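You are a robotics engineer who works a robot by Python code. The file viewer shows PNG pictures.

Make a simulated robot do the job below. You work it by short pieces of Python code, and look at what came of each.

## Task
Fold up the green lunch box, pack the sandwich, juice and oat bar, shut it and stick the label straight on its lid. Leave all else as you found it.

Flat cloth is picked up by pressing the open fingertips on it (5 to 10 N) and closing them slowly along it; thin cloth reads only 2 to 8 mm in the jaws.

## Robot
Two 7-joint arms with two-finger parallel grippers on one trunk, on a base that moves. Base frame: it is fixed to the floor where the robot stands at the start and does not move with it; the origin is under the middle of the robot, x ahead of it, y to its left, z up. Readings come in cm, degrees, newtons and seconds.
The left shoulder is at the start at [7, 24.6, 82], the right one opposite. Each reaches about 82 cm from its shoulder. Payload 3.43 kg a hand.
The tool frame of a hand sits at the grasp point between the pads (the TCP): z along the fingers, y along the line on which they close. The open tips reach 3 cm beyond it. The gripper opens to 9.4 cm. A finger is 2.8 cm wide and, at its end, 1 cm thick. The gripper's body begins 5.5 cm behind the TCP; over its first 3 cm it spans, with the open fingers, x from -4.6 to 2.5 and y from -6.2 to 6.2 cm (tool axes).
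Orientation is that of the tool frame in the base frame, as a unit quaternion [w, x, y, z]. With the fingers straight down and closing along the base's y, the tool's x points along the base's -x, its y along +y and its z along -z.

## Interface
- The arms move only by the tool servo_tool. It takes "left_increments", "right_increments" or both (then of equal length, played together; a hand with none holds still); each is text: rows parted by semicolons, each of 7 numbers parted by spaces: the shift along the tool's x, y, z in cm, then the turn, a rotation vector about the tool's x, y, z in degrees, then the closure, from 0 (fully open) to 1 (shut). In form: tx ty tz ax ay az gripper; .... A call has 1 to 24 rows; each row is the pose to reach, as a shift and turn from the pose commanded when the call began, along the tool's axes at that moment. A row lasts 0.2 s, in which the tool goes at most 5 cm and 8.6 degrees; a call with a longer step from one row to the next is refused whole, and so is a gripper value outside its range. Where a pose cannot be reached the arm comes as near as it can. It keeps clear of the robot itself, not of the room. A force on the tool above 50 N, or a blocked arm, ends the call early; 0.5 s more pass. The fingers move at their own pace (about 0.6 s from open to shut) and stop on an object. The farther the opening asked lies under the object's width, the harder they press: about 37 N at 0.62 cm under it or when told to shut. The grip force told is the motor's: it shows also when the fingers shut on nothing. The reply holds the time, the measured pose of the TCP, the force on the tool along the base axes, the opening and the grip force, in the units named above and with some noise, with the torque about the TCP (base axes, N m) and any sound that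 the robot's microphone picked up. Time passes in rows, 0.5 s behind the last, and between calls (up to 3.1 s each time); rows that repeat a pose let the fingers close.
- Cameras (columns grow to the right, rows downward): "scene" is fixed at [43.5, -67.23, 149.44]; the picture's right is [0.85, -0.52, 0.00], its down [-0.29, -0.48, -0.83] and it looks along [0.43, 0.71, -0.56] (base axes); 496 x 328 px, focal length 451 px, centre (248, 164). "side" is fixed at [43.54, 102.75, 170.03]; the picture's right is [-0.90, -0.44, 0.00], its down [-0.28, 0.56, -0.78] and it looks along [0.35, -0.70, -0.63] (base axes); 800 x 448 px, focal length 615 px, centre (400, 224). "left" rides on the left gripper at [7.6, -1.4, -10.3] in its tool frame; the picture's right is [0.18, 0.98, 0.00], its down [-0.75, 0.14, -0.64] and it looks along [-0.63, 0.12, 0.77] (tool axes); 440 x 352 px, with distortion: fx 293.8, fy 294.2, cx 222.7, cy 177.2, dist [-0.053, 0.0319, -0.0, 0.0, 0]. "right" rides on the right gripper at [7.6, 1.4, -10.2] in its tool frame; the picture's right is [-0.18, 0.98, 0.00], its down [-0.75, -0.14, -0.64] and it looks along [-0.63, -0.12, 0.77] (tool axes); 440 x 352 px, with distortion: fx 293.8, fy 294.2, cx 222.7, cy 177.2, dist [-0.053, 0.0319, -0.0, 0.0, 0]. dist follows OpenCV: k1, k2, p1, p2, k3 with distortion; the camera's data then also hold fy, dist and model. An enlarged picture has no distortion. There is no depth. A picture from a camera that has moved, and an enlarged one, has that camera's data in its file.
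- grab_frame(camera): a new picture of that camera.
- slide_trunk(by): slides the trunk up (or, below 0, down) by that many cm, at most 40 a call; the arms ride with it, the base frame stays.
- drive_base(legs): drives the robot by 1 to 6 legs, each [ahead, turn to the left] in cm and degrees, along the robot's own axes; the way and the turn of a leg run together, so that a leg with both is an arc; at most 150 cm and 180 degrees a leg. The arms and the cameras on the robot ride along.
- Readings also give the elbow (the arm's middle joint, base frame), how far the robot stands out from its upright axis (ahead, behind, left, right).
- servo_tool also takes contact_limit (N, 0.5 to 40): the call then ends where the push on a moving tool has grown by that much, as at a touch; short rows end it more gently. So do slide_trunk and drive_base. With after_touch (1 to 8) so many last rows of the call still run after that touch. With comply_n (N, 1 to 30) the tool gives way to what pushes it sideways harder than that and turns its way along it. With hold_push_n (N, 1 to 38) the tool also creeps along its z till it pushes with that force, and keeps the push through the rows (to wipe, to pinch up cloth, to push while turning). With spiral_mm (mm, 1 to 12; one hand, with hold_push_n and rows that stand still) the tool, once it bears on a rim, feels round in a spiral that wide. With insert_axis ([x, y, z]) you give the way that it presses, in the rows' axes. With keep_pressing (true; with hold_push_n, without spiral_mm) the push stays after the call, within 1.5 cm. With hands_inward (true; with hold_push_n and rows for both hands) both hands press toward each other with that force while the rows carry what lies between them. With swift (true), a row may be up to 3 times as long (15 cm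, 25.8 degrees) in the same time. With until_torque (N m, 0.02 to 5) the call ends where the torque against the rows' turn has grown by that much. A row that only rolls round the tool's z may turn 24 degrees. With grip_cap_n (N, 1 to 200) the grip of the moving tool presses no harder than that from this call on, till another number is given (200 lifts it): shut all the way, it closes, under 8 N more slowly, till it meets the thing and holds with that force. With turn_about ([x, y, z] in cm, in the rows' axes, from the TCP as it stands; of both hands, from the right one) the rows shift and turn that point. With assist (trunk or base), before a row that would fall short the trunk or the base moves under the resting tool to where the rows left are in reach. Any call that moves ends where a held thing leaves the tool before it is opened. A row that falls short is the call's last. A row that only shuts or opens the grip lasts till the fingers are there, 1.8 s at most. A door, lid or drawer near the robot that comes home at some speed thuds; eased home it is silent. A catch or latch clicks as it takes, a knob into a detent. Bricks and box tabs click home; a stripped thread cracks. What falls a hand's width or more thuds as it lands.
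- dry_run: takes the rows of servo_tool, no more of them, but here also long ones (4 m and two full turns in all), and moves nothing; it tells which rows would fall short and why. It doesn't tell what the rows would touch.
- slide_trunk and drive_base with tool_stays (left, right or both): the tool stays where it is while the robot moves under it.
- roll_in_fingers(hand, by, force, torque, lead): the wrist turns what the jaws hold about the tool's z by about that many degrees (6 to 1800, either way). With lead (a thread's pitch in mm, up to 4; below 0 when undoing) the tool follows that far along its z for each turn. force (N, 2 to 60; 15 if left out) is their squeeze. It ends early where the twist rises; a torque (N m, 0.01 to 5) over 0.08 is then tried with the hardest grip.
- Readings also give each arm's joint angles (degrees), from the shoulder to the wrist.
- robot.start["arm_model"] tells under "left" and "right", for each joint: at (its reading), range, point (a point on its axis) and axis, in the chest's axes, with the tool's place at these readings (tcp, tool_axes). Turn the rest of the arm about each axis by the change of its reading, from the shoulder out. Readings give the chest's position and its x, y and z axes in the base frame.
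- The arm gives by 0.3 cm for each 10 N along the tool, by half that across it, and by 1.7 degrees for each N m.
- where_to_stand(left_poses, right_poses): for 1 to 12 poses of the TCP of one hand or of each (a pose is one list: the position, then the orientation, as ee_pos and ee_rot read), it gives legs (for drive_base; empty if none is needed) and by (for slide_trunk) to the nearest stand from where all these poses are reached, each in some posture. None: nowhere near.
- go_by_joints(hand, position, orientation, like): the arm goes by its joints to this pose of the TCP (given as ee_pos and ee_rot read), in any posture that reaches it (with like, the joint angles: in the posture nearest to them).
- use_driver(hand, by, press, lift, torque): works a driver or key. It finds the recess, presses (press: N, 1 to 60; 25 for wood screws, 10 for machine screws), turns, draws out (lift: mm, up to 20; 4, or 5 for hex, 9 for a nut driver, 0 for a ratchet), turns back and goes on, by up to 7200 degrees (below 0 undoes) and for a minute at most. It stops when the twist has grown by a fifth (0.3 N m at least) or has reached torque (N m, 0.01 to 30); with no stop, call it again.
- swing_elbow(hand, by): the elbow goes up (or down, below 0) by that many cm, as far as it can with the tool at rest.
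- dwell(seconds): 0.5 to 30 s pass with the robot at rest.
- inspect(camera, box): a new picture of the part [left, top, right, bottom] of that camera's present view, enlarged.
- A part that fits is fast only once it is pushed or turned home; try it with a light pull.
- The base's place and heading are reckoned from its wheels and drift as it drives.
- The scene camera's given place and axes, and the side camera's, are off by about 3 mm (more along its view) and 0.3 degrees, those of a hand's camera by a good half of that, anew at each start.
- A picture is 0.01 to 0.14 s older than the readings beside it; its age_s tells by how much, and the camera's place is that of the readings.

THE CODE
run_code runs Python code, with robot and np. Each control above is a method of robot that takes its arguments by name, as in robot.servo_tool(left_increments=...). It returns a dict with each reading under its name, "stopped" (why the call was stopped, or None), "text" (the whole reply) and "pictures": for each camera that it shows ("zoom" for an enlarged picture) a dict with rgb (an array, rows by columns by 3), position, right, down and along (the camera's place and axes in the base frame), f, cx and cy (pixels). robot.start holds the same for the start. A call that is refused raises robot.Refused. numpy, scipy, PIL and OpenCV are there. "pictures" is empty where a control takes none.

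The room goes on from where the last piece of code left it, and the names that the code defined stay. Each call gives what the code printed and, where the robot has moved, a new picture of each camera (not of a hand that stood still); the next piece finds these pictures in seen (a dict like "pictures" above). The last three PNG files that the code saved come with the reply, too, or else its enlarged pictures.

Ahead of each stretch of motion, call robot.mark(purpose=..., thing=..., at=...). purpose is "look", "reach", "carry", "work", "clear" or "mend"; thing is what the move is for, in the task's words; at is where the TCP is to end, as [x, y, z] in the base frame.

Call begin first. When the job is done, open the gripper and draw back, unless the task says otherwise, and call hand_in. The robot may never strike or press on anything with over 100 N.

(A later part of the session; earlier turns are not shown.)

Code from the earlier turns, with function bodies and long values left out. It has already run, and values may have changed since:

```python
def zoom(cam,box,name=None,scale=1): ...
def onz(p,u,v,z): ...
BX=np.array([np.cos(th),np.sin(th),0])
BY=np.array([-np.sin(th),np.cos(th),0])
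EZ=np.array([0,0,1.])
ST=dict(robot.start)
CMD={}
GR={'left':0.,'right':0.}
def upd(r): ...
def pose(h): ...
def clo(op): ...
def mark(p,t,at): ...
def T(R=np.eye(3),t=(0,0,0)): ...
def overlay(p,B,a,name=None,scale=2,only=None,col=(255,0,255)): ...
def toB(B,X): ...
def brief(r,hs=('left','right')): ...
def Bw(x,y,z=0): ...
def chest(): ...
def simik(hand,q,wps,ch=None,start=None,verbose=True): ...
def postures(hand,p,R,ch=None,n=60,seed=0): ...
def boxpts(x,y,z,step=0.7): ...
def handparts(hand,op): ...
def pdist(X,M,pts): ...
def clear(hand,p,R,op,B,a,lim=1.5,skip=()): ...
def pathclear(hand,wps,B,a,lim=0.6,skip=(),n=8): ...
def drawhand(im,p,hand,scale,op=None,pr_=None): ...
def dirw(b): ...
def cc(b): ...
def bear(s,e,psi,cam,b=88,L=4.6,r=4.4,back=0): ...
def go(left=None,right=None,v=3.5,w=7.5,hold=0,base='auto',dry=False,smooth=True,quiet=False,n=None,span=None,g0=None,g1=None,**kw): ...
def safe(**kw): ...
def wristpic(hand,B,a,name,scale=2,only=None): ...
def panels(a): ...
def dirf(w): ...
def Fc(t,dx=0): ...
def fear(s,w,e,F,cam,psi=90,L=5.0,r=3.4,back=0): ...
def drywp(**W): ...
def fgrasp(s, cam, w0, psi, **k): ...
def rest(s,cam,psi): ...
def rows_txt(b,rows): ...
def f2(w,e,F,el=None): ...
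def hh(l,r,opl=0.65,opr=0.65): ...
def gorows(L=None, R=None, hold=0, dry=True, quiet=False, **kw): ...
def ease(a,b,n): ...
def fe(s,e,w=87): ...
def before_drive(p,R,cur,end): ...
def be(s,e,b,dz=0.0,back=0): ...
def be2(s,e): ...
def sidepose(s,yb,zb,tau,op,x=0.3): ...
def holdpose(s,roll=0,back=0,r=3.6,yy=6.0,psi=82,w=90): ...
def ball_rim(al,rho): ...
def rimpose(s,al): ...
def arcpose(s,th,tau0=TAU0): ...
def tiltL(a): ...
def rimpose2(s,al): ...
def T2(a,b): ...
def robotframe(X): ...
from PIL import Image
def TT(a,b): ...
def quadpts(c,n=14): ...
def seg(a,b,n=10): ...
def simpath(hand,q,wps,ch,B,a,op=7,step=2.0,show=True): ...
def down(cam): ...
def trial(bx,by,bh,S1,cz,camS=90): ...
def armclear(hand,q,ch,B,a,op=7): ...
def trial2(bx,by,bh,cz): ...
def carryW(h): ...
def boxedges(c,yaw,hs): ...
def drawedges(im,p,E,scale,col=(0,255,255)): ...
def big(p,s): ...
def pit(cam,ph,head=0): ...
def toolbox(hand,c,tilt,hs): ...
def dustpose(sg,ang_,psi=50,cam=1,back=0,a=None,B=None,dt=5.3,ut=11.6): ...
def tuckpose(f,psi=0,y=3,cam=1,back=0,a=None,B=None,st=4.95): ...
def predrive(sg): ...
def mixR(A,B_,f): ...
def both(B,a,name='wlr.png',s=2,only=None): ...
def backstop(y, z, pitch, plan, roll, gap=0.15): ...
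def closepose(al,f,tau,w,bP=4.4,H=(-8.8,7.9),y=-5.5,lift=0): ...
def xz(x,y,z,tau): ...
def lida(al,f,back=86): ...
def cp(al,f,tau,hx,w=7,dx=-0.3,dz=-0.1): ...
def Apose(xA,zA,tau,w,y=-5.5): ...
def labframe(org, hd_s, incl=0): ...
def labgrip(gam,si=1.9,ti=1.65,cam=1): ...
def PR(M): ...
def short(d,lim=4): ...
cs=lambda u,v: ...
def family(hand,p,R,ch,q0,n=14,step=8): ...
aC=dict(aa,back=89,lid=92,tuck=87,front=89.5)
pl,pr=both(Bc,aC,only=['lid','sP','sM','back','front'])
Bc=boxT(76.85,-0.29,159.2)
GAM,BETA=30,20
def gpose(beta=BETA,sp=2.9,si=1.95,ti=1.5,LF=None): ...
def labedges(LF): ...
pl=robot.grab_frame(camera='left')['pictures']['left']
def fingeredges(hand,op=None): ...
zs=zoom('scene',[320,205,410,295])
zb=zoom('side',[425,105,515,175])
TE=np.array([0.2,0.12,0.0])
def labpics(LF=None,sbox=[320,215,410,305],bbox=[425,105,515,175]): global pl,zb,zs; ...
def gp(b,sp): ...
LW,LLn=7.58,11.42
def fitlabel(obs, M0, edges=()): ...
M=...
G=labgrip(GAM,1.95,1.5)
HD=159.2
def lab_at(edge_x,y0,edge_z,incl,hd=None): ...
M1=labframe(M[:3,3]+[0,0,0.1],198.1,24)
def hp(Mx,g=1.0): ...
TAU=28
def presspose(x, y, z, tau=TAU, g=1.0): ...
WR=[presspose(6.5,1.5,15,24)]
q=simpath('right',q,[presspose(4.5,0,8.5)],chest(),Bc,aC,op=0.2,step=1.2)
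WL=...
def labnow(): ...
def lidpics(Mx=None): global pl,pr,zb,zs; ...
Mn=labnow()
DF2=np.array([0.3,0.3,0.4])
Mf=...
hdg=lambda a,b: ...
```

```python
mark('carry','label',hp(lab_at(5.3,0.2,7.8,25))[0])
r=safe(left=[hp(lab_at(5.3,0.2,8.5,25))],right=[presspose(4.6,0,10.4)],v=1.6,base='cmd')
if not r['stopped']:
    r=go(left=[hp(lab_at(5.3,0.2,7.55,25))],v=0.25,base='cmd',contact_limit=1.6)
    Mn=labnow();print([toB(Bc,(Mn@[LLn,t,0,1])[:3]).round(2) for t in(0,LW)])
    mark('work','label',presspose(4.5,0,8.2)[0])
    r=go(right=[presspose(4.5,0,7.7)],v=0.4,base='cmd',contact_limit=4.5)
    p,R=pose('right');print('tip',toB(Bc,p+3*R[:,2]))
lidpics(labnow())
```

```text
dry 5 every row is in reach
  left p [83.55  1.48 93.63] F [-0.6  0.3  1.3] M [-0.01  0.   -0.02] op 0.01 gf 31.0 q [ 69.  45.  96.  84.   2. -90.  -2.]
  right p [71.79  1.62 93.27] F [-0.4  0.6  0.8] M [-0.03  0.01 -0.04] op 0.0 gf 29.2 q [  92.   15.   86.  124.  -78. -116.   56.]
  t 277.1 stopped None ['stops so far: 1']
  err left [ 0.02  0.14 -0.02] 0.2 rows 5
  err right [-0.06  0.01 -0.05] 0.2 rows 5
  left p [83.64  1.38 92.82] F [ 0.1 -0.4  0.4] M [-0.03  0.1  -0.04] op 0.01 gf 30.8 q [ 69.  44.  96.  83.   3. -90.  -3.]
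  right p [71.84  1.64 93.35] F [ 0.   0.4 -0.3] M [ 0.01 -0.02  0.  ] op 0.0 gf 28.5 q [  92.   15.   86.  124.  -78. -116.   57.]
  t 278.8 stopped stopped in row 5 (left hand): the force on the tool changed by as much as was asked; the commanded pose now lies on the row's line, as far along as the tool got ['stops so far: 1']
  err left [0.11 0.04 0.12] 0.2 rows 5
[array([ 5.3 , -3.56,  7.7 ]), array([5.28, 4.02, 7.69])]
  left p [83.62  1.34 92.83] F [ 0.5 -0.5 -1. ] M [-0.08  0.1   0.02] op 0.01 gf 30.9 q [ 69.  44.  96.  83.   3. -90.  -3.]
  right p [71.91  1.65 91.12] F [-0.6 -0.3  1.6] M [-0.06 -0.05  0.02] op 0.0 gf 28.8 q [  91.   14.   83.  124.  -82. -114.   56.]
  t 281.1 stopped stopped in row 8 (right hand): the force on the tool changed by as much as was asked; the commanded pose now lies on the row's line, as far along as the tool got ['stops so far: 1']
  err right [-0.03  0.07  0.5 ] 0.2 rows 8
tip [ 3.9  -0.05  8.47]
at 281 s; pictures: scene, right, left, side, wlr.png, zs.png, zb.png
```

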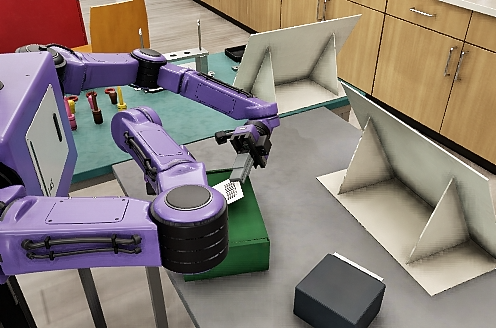

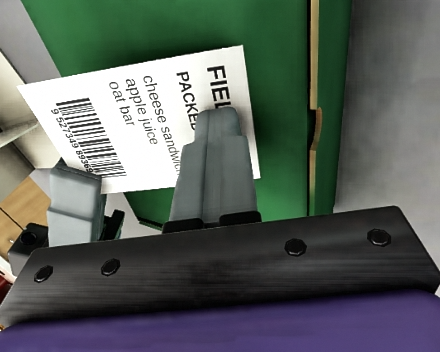

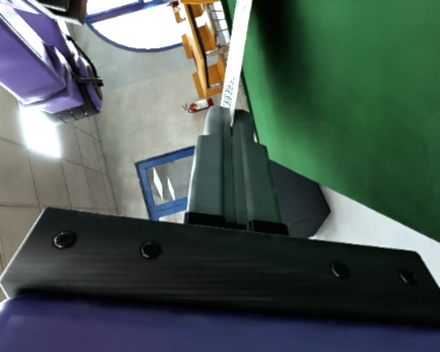

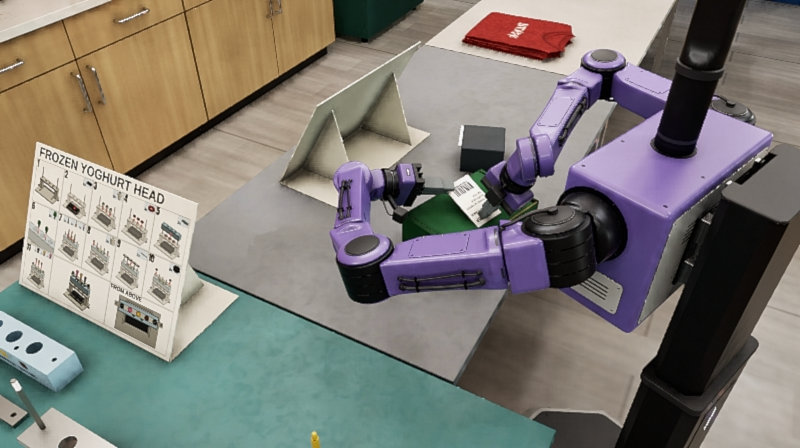

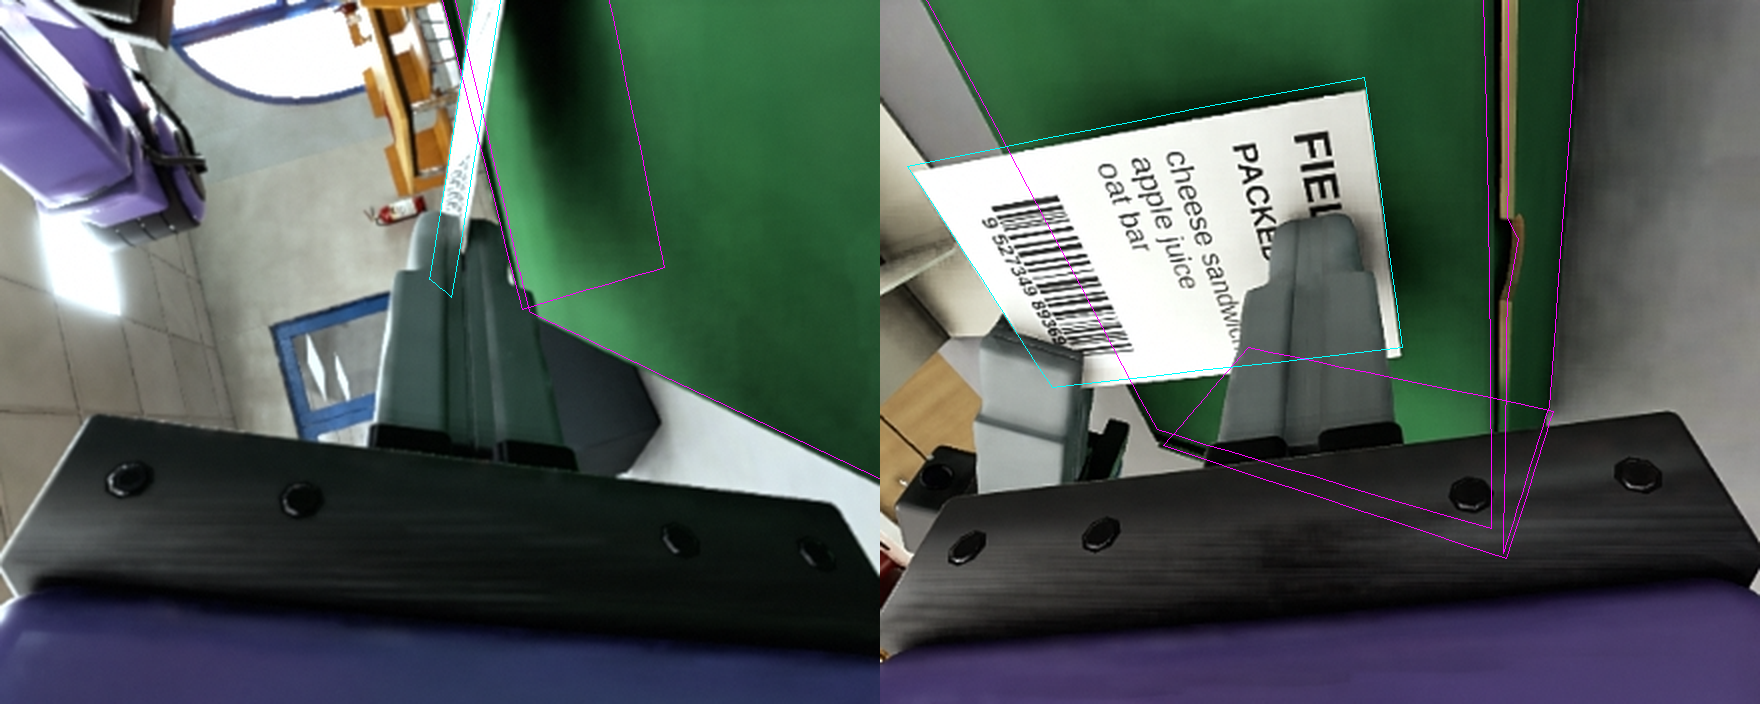

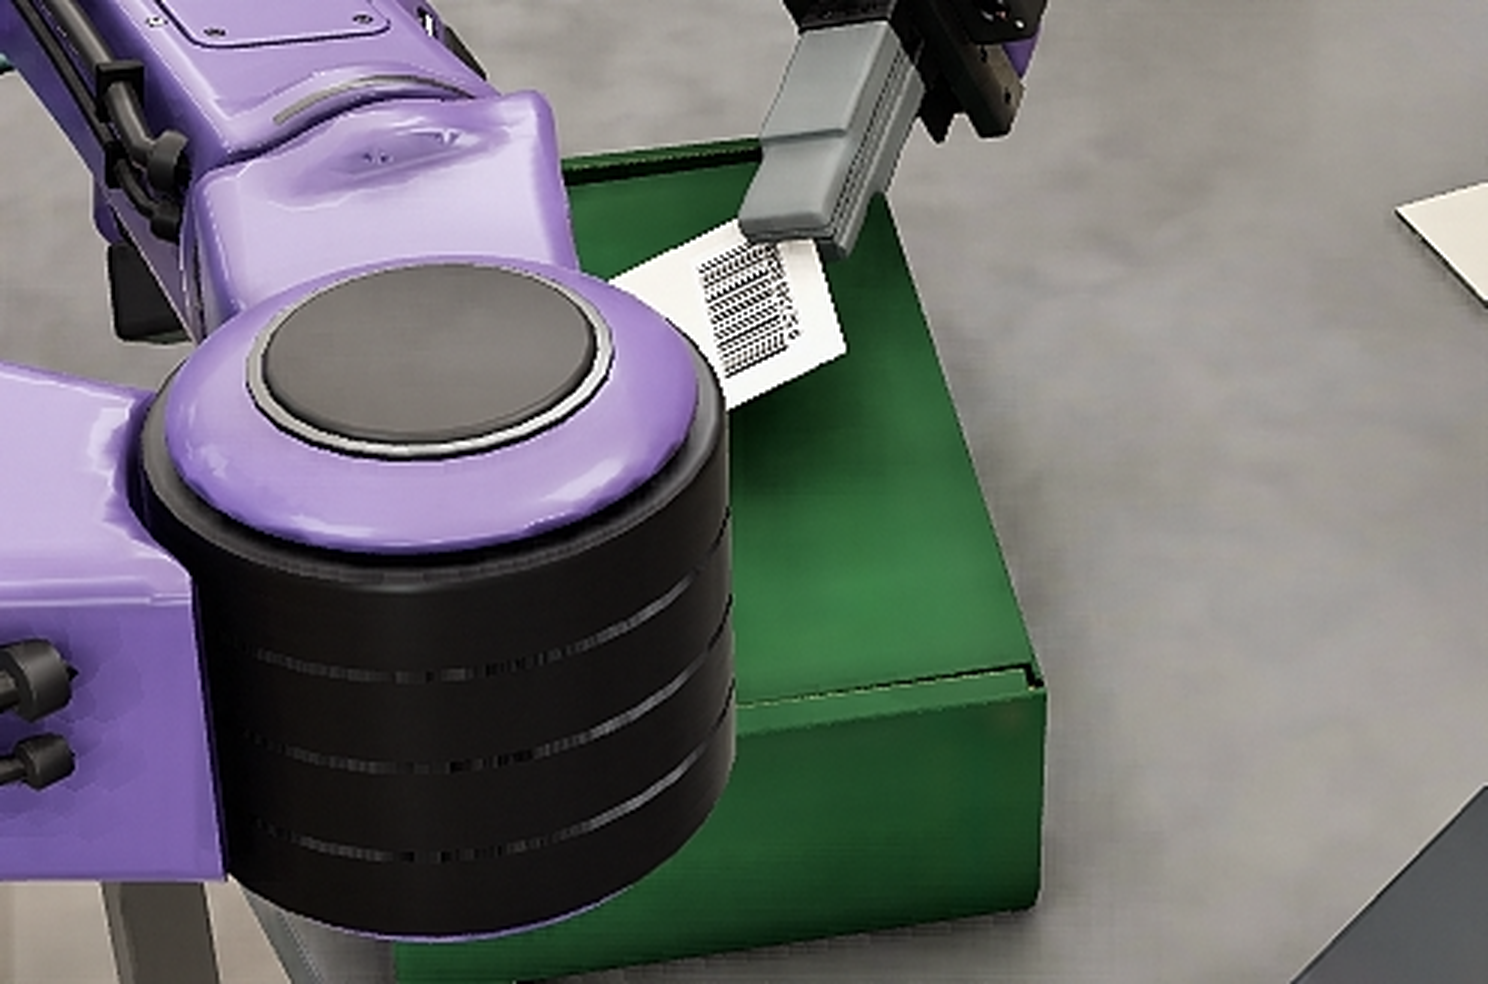

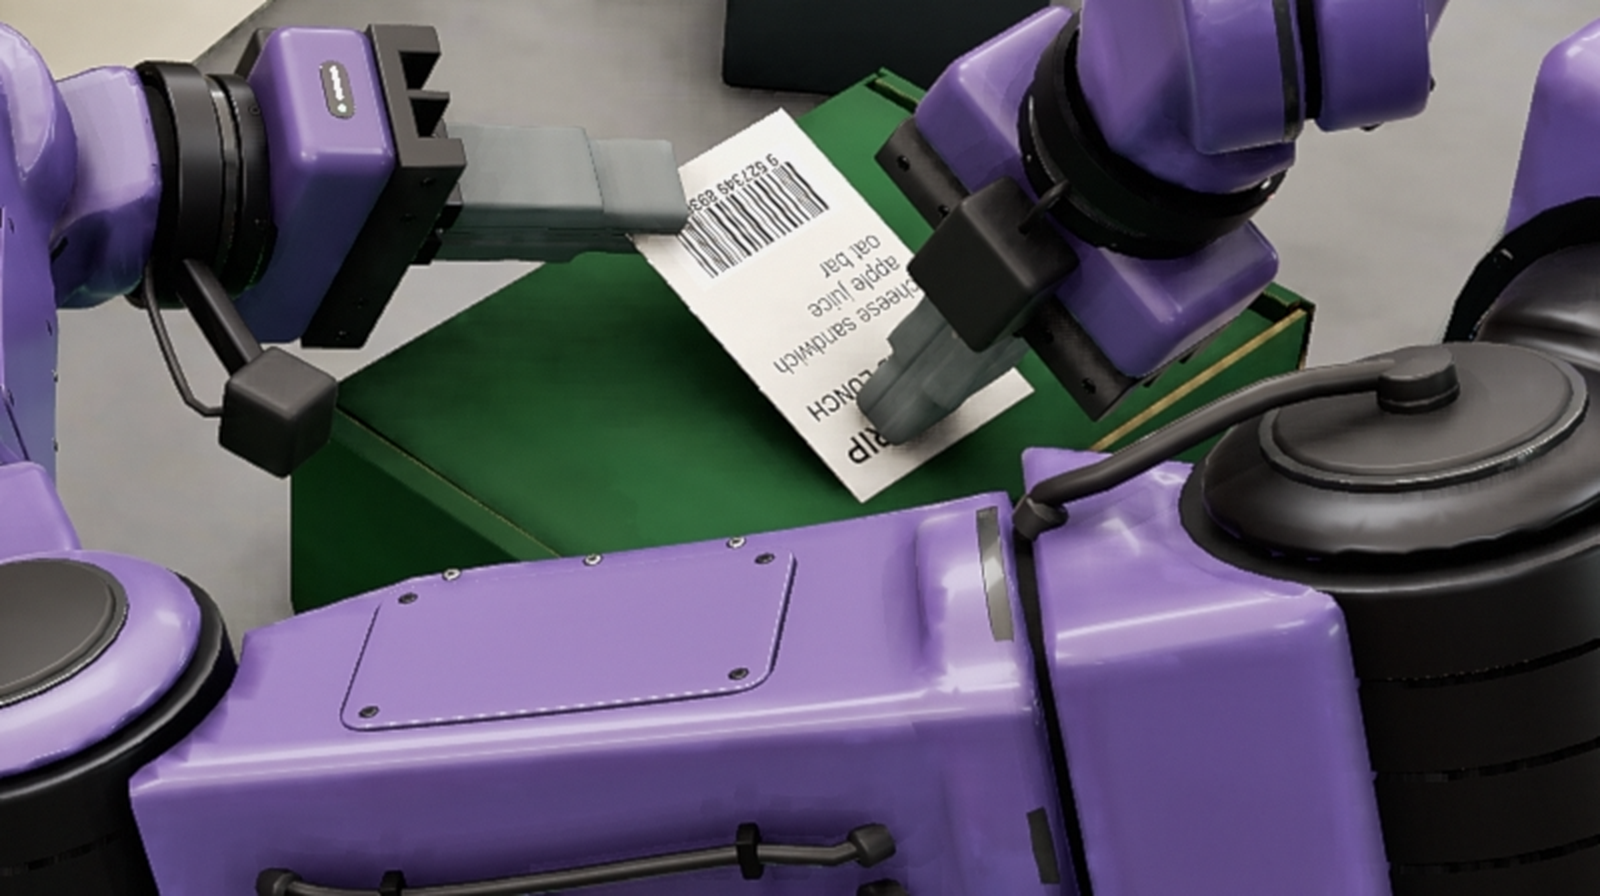

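```python
mark('work','label',pose('right')[0])
r=upd(robot.servo_tool(right_increments='0 0 0 0 0 0 1; 0 0 0 0 0 0 1',hold_push_n=4.5,keep_pressing=True));CMD.pop('right',None);brief(r)
p,R=pose('right');print('tip',toB(Bc,p+3*R[:,2]))
pl0,Rl0=pose('left');CMD.pop('left',None)
away=-BX*0.85-BY*0.53
rows=[(pl0,Rl0,clo(o)) for o in(0.6,1.5,2.5,3.5,4.4)]+[(pl0+away*d+EZ*h,Rl0,clo(4.4)) for d,h in((0.5,0),(1.3,0),(2.2,0.1),(3.2,0.3),(4.0,0.6),(4.4,0.8))]
mark('clear','label',rows[-1][0])
r=gorows(rows,None)
p,R=pose('right');print('tip',toB(Bc,p+3*R[:,2]))
lidpics(lab_at(5.3,0,7.8,1))
```

```text
left p [83.61  1.34 92.86] F [ 0.3 -0.9 -0.1] M [-0.06  0.07  0.  ] op 0.01 gf 31.3 q [ 69.  44.  96.  83.   2. -90.  -3.]
  right p [71.92  1.64 91.11] F [-1.7  0.3  2.8] M [-0.01 -0.01  0.03] op 0.0 gf 28.7 q [  91.   14.   83.  124.  -82. -114.   56.]
  t 281.6 stopped None ['left_mean force: [0.16, 0.05, 0.29]', 'right_mean force: [-1.0, 0.22, 2.21]', 'stops so far: 1']
tip [ 3.89 -0.04  8.46]
  left p [87.82  2.08 93.64] F [ 0.2 -0.2 -0.1] M [-0.02  0.02  0.  ] op 4.4 gf 0.1 q [  72.   41.   96.   72.    8. -100.   -0.]
  right p [72.11  1.39 90.88] F [-2.4  0.7  3.4] M [0.01 0.01 0.02] op 0.0 gf 28.9 q [  90.   15.   83.  123.  -83. -113.   55.]
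  t 284.9 stopped None ['stops so far: 1']
  err left [-0.11 -0.11 -0.02] 0.2 rows 11
tip [3.62 0.12 8.23]
at 285 s; pictures: scene, right, left, side, wlr.png, zs.png, zb.png
```

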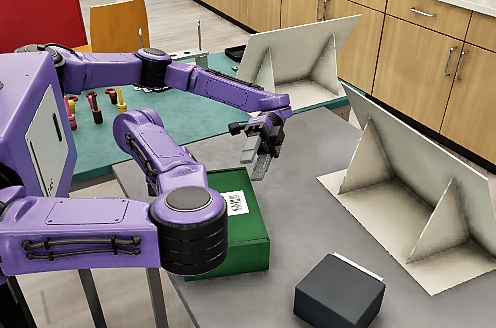

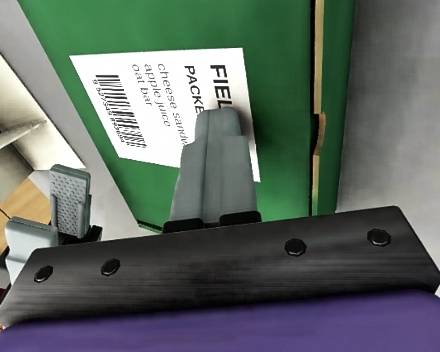

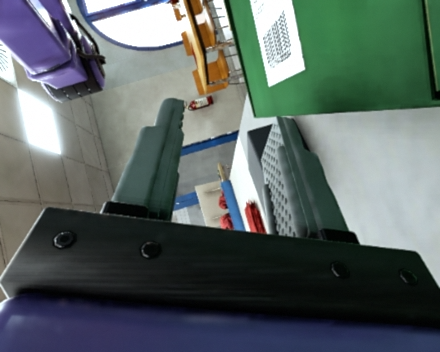

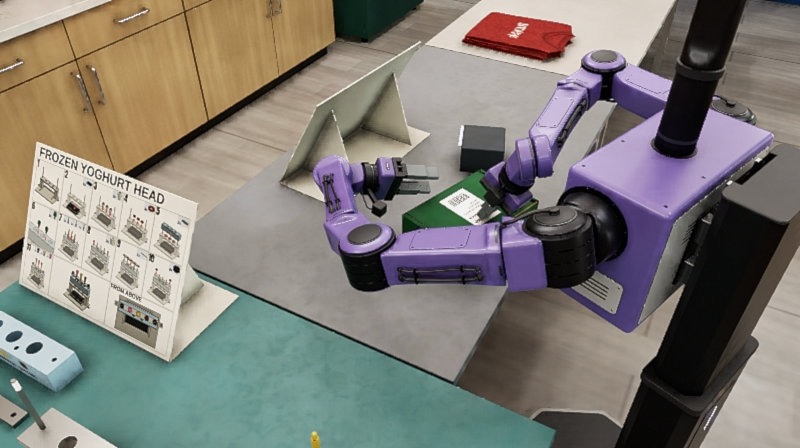

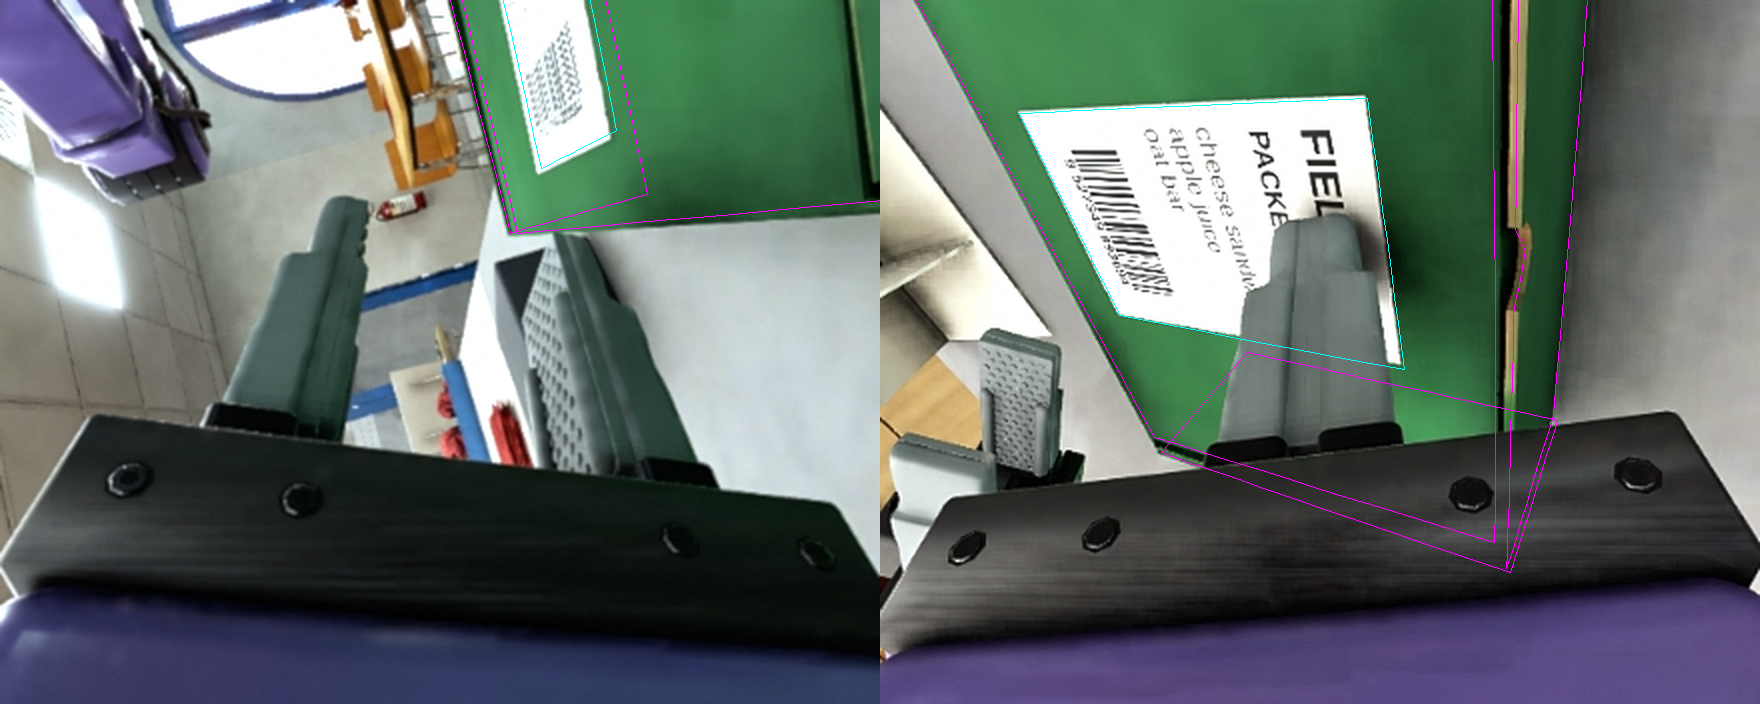

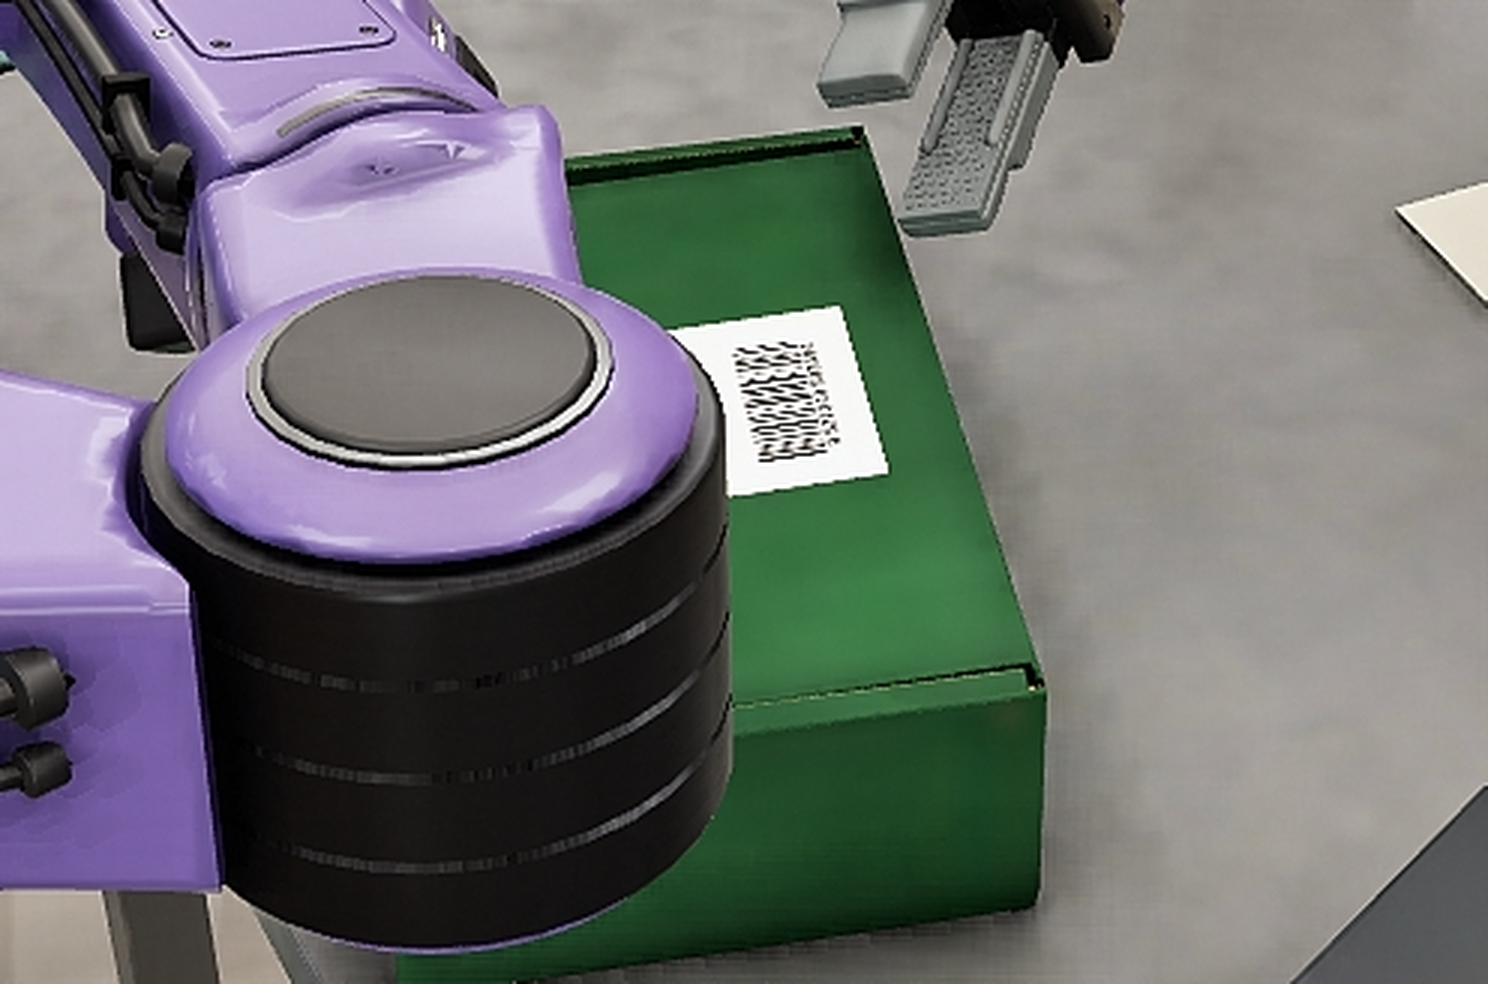

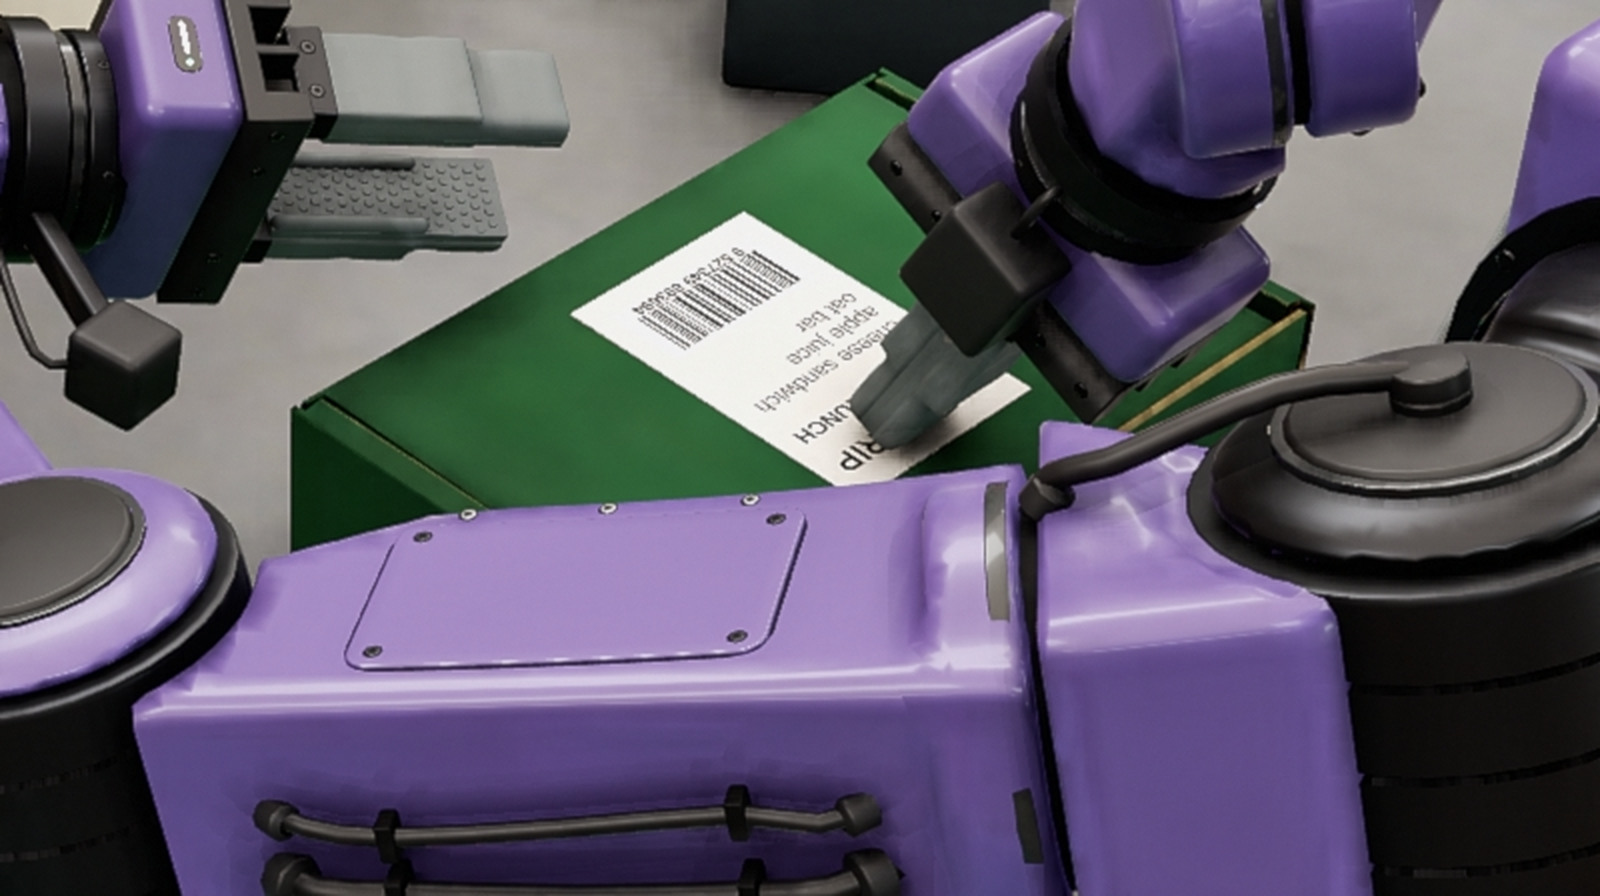

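```python
pl0,Rl0=pose('left');Rrest=mixR(Rl0,down(135),0.6)
WL=[(pl0+[1.5,5,4],Rl0,clo(6)),(np.array([80,31,104.]),Rrest,0.0)]
def tipat(y,z,op=0.0,x=-0.4,tau=1.0):
    p,R=xz(x,y,z,tau);return (p-3*R[:,2],R,clo(op) if op>0 else 1.0)
p,R=pose('right')
WR=[(p+[0,0,1.3],R,1.0),tipat(-1.6,9.4,0.3),tipat(-1.6,8.7,0.3)]
simpath('left',ST['left_joint angles'],WL,chest(),Bc,aC,op=6);simpath('right',ST['right_joint angles'],WR,chest(),Bc,aC,op=0.3)
mark('work','label',tipat(-1.6,7.9)[0]);CMD.pop('right',None)
r=safe(left=WL,right=WR,v=4,w=7,span={'right':(0.1,1)})
if not r['stopped']:
    r=go(right=[tipat(-1.6,7.2,0.3)],v=0.25,base='cmd',contact_limit=5)
    p,R=pose('right');zt=toB(Bc,p+3*R[:,2])[2];print('touch',zt,ST['right_force'])
    r=gorows(None,[tipat(-1.6,zt-0.25,0.3),tipat(-1.6,zt-0.45,0.3),tipat(-1.6,zt-0.45,0.3),tipat(-1.6,zt-0.45,0.3)])
    if 6<ST['right_force'][2]<24:
        r=gorows(None,[tipat(-1.6,zt-0.45,o) for o in(1.2,2.7,4.3,5.9,7.5,8.7)])
lidpics(lab_at(5.3,0,7.8,1))
```

```text
q [  96.   99.  100.  123.   -9. -122.   41.] elb [ 62.  60. 112.] err 0.0 margin (21, 4) {'hand-back': (1.7, array([88.,  3., 94.])), 'hand-lid': (1.6, array([88.,  3., 94.]))}
   q [  86.   12.   93.   97.  -58. -112.   30.] elb [ 59. -27. 110.] err 0.0 margin (20, 4) {'hand-front': (3.4, array([72.,  1., 92.])), 'hand-lid': (0.8, array([78.,  1., 92.])), 'hand-tuck': (3.2, array([72.,  1., 92.]))}
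dry 10 every row is in reach
  left p [ 80.09  30.98 104.08] F [-0.4 -0.4  0.3] M [ 0.01 -0.01  0.01] op 9.25 gf 0.0 q [  98.   99.   98.  122.   -8. -123.   42.]
  right p [77.66  1.08 91.51] F [ 0.1 -0.2  0.3] M [0.03 0.02 0.  ] op 0.21 gf 0.1 q [  86.   12.   92.   97.  -58. -112.   30.]
  t 287.6 stopped None ['stops so far: 1']
  err left [ 0.09 -0.02  0.08] 0.2 rows 10
  err right [-0.08 -0.   -0.19] 0.2 rows 10
  left p [ 80.07  31.01 104.07] F [-1.1 -0.3  0.8] M [-0.02 -0.01  0.  ] op 9.25 gf 0.1 q [  97.   99.   98.  122.   -9. -122.   41.]
  right p [77.79  1.16 90.92] F [-1.  -1.7  1.4] M [-0.02 -0.01 -0.01] op 0.21 gf 0.1 q [  85.   12.   92.   97.  -60. -111.   30.]
  t 289.3 stopped stopped in row 6 (right hand): the force on the tool changed by as much as was asked; the commanded pose now lies on the row's line, as far along as the tool got ['stops so far: 1']
  err right [0.05 0.08 0.72] 0.2 rows 7
touch 7.920533704327809 [-1.0, -1.7, 1.4]
  left p [ 79.87  30.97 103.99] F [-0.7  0.3  0. ] M [-0.01 -0.01  0.02] op 9.25 gf 0.0 q [  97.   99.   98.  122.   -9. -122.   41.]
  right p [77.76  1.16 90.9 ] F [ 1.1  0.7 10.7] M [-0.03 -0.08  0.04] op 0.21 gf 0.1 q [  85.   12.   92.   97.  -60. -111.   30.]
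  t 290.1 stopped None ['left_mean force: [-0.14, -0.26, -0.18]', 'right_mean force: [0.73, 0.39, 9.95]', 'stops so far: 1']
  err right [0.02 0.08 0.43] 0.3 rows 4
  left p [ 80.06  31.04 104.08] F [-0.2 -0.2  0.4] M [ 0.   -0.01  0.02] op 9.25 gf 0.1 q [  97.   99.   98.  122.   -9. -122.   41.]
  right p [77.77  1.14 90.93] F [ 0.1  0.1 -0.6] M [-0.01  0.    0.  ] op 8.67 gf 0.1 q [  86.   12.   91.   97.  -60. -111.   30.]
  t 292.6 stopped None ['left_mean force: [0.0, -0.03, 0.08]', 'right_mean force: [-0.39, 0.07, 0.45]', 'stops so far: 1']
  err right [0.03 0.06 0.46] 0.3 rows 6
at 293 s; pictures: scene, right, left, side, wlr.png, zs.png, zb.png
```

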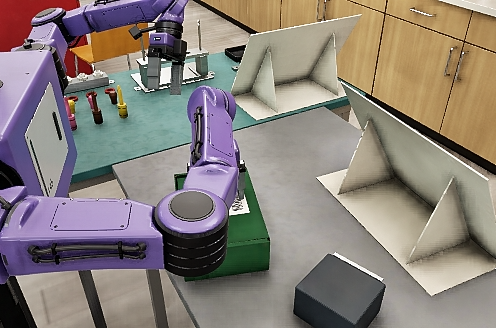

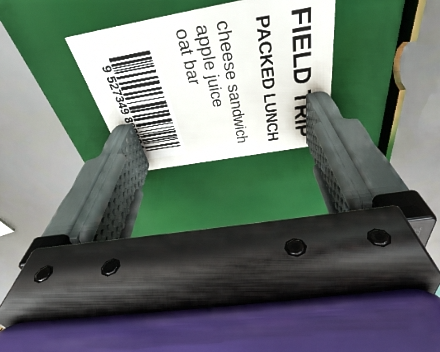

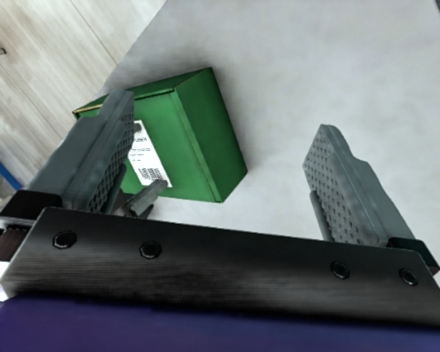

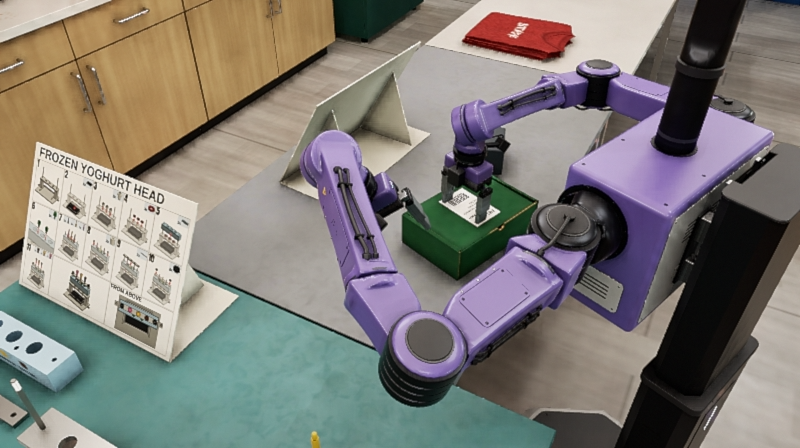

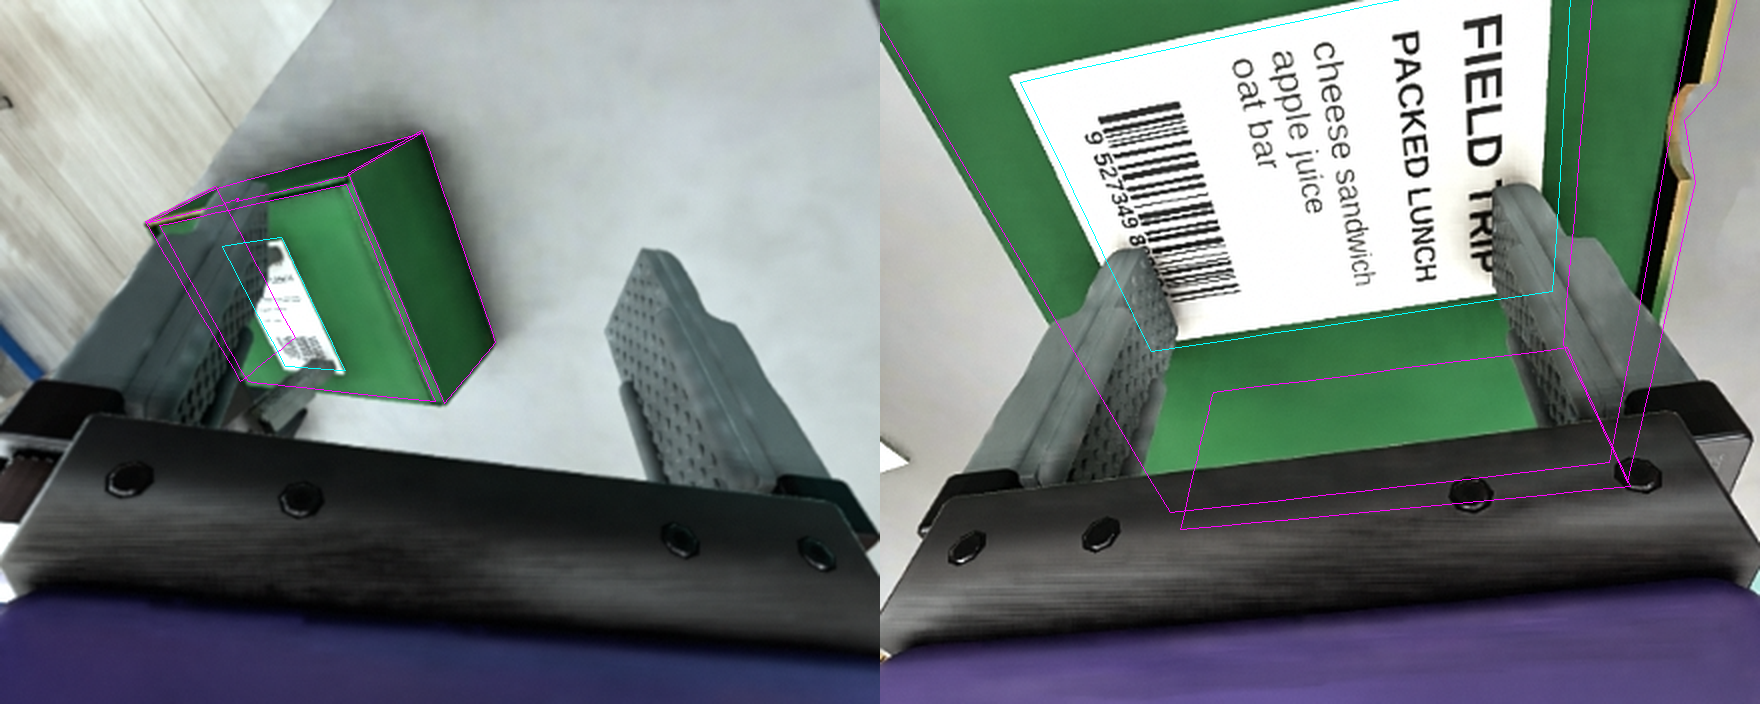

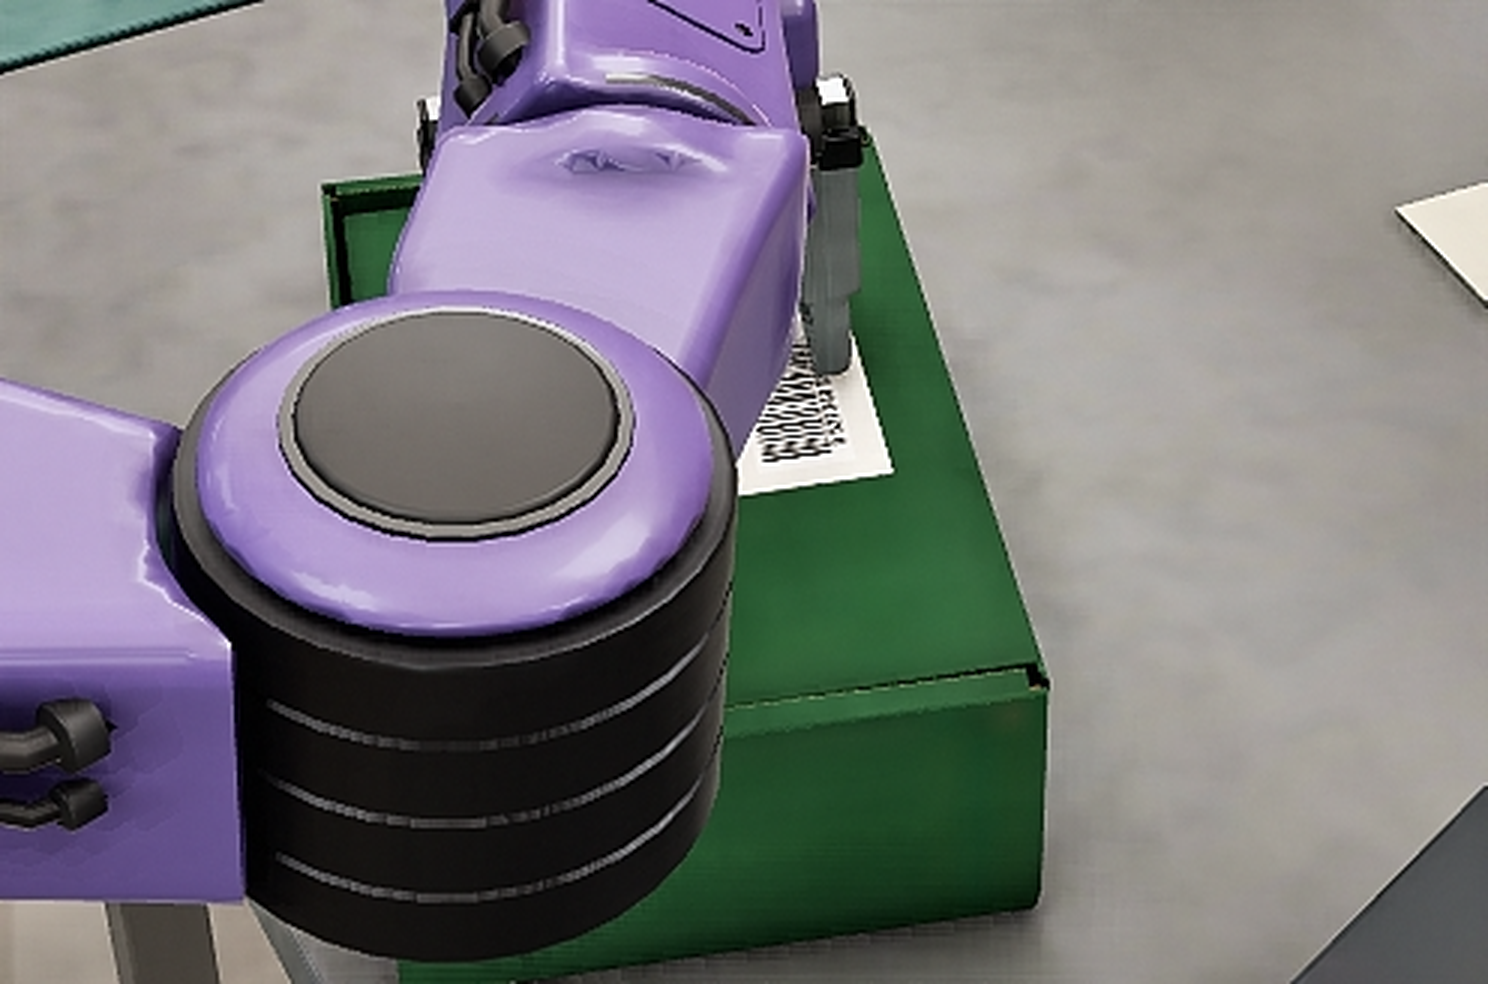

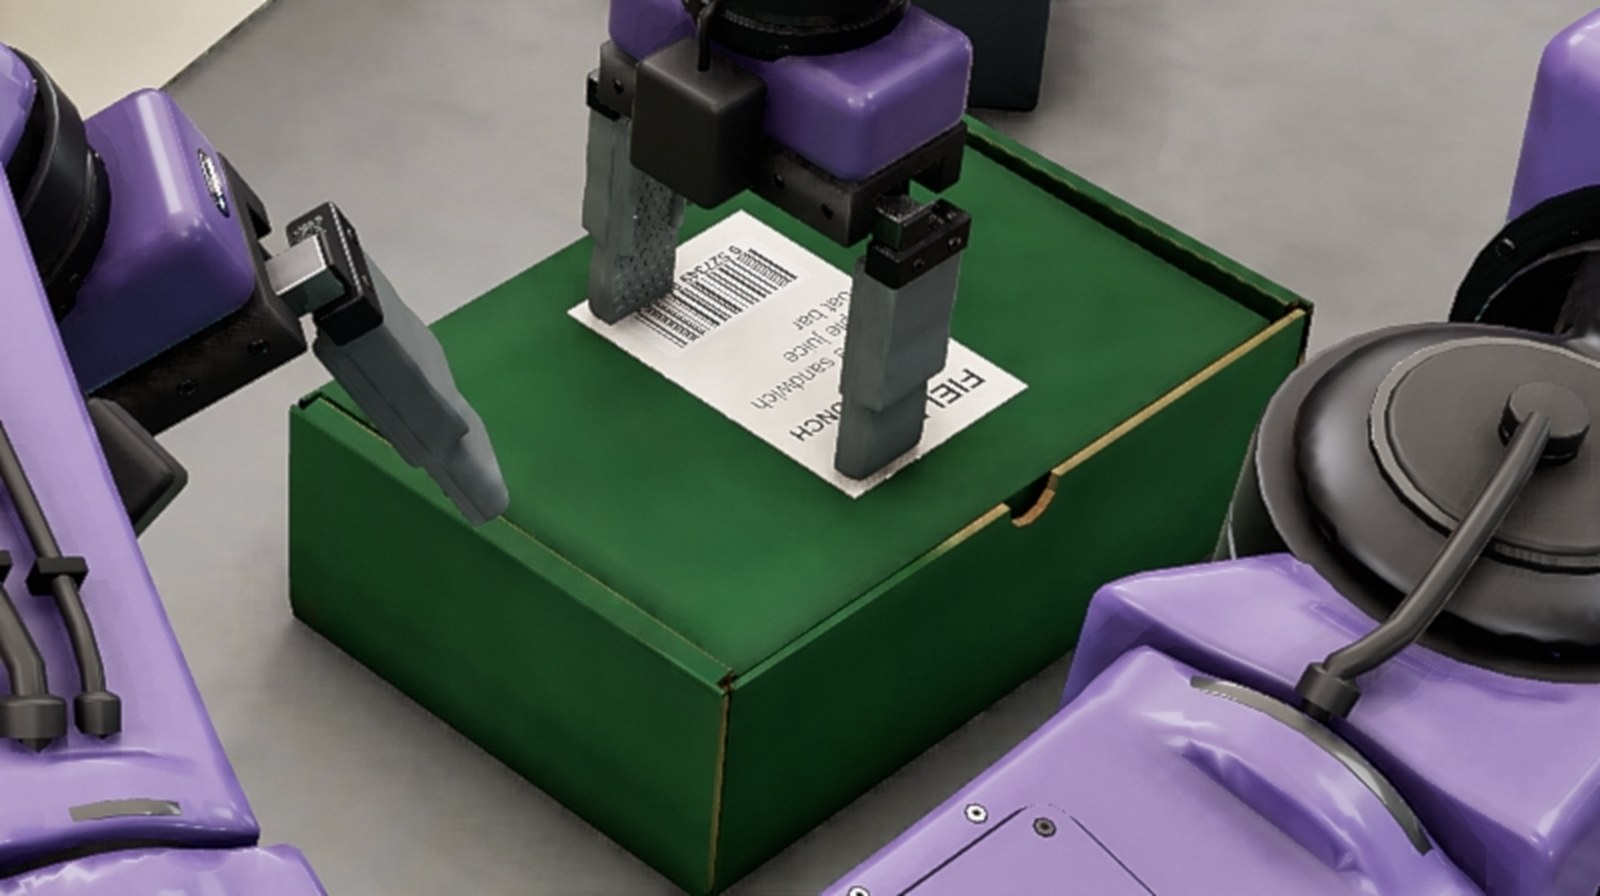

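```python
CMD.pop('right',None);g=clo(8.7)
mark('work','label',tipat(1.7,7.9,8.7)[0])
rows='; '.join('%.2f 0 0 0 0 0 %.3f'%(d,g) for d in(0,0,0,0,0.3,0.8,1.4,2.0,2.6,3.1,3.3))
r=upd(robot.servo_tool(right_increments=rows,hold_push_n=4));brief(r);GR['right']=g
p,R=pose('right');print('tip',toB(Bc,p+3*R[:,2]))
lidpics(lab_at(5.3,0,7.8,1))
```

```text
left p [ 80.03  31.09 104.07] F [ 0.   0.1 -0.6] M [ 0.02  0.02 -0.01] op 9.25 gf 0.0 q [  97.   99.   98.  122.   -9. -122.   41.]
  right p [76.65 -1.72 91.01] F [0.8 2.5 3.9] M [-0.05 -0.23  0.16] op 8.74 gf 0.1 q [  86.   18.   91.  102.  -60. -110.   28.]
  t 295.2 stopped None ['stops so far: 1']
tip [-0.39  1.4   8.01]
at 295 s; pictures: scene, right, side, wlr.png, zs.png, zb.png
```

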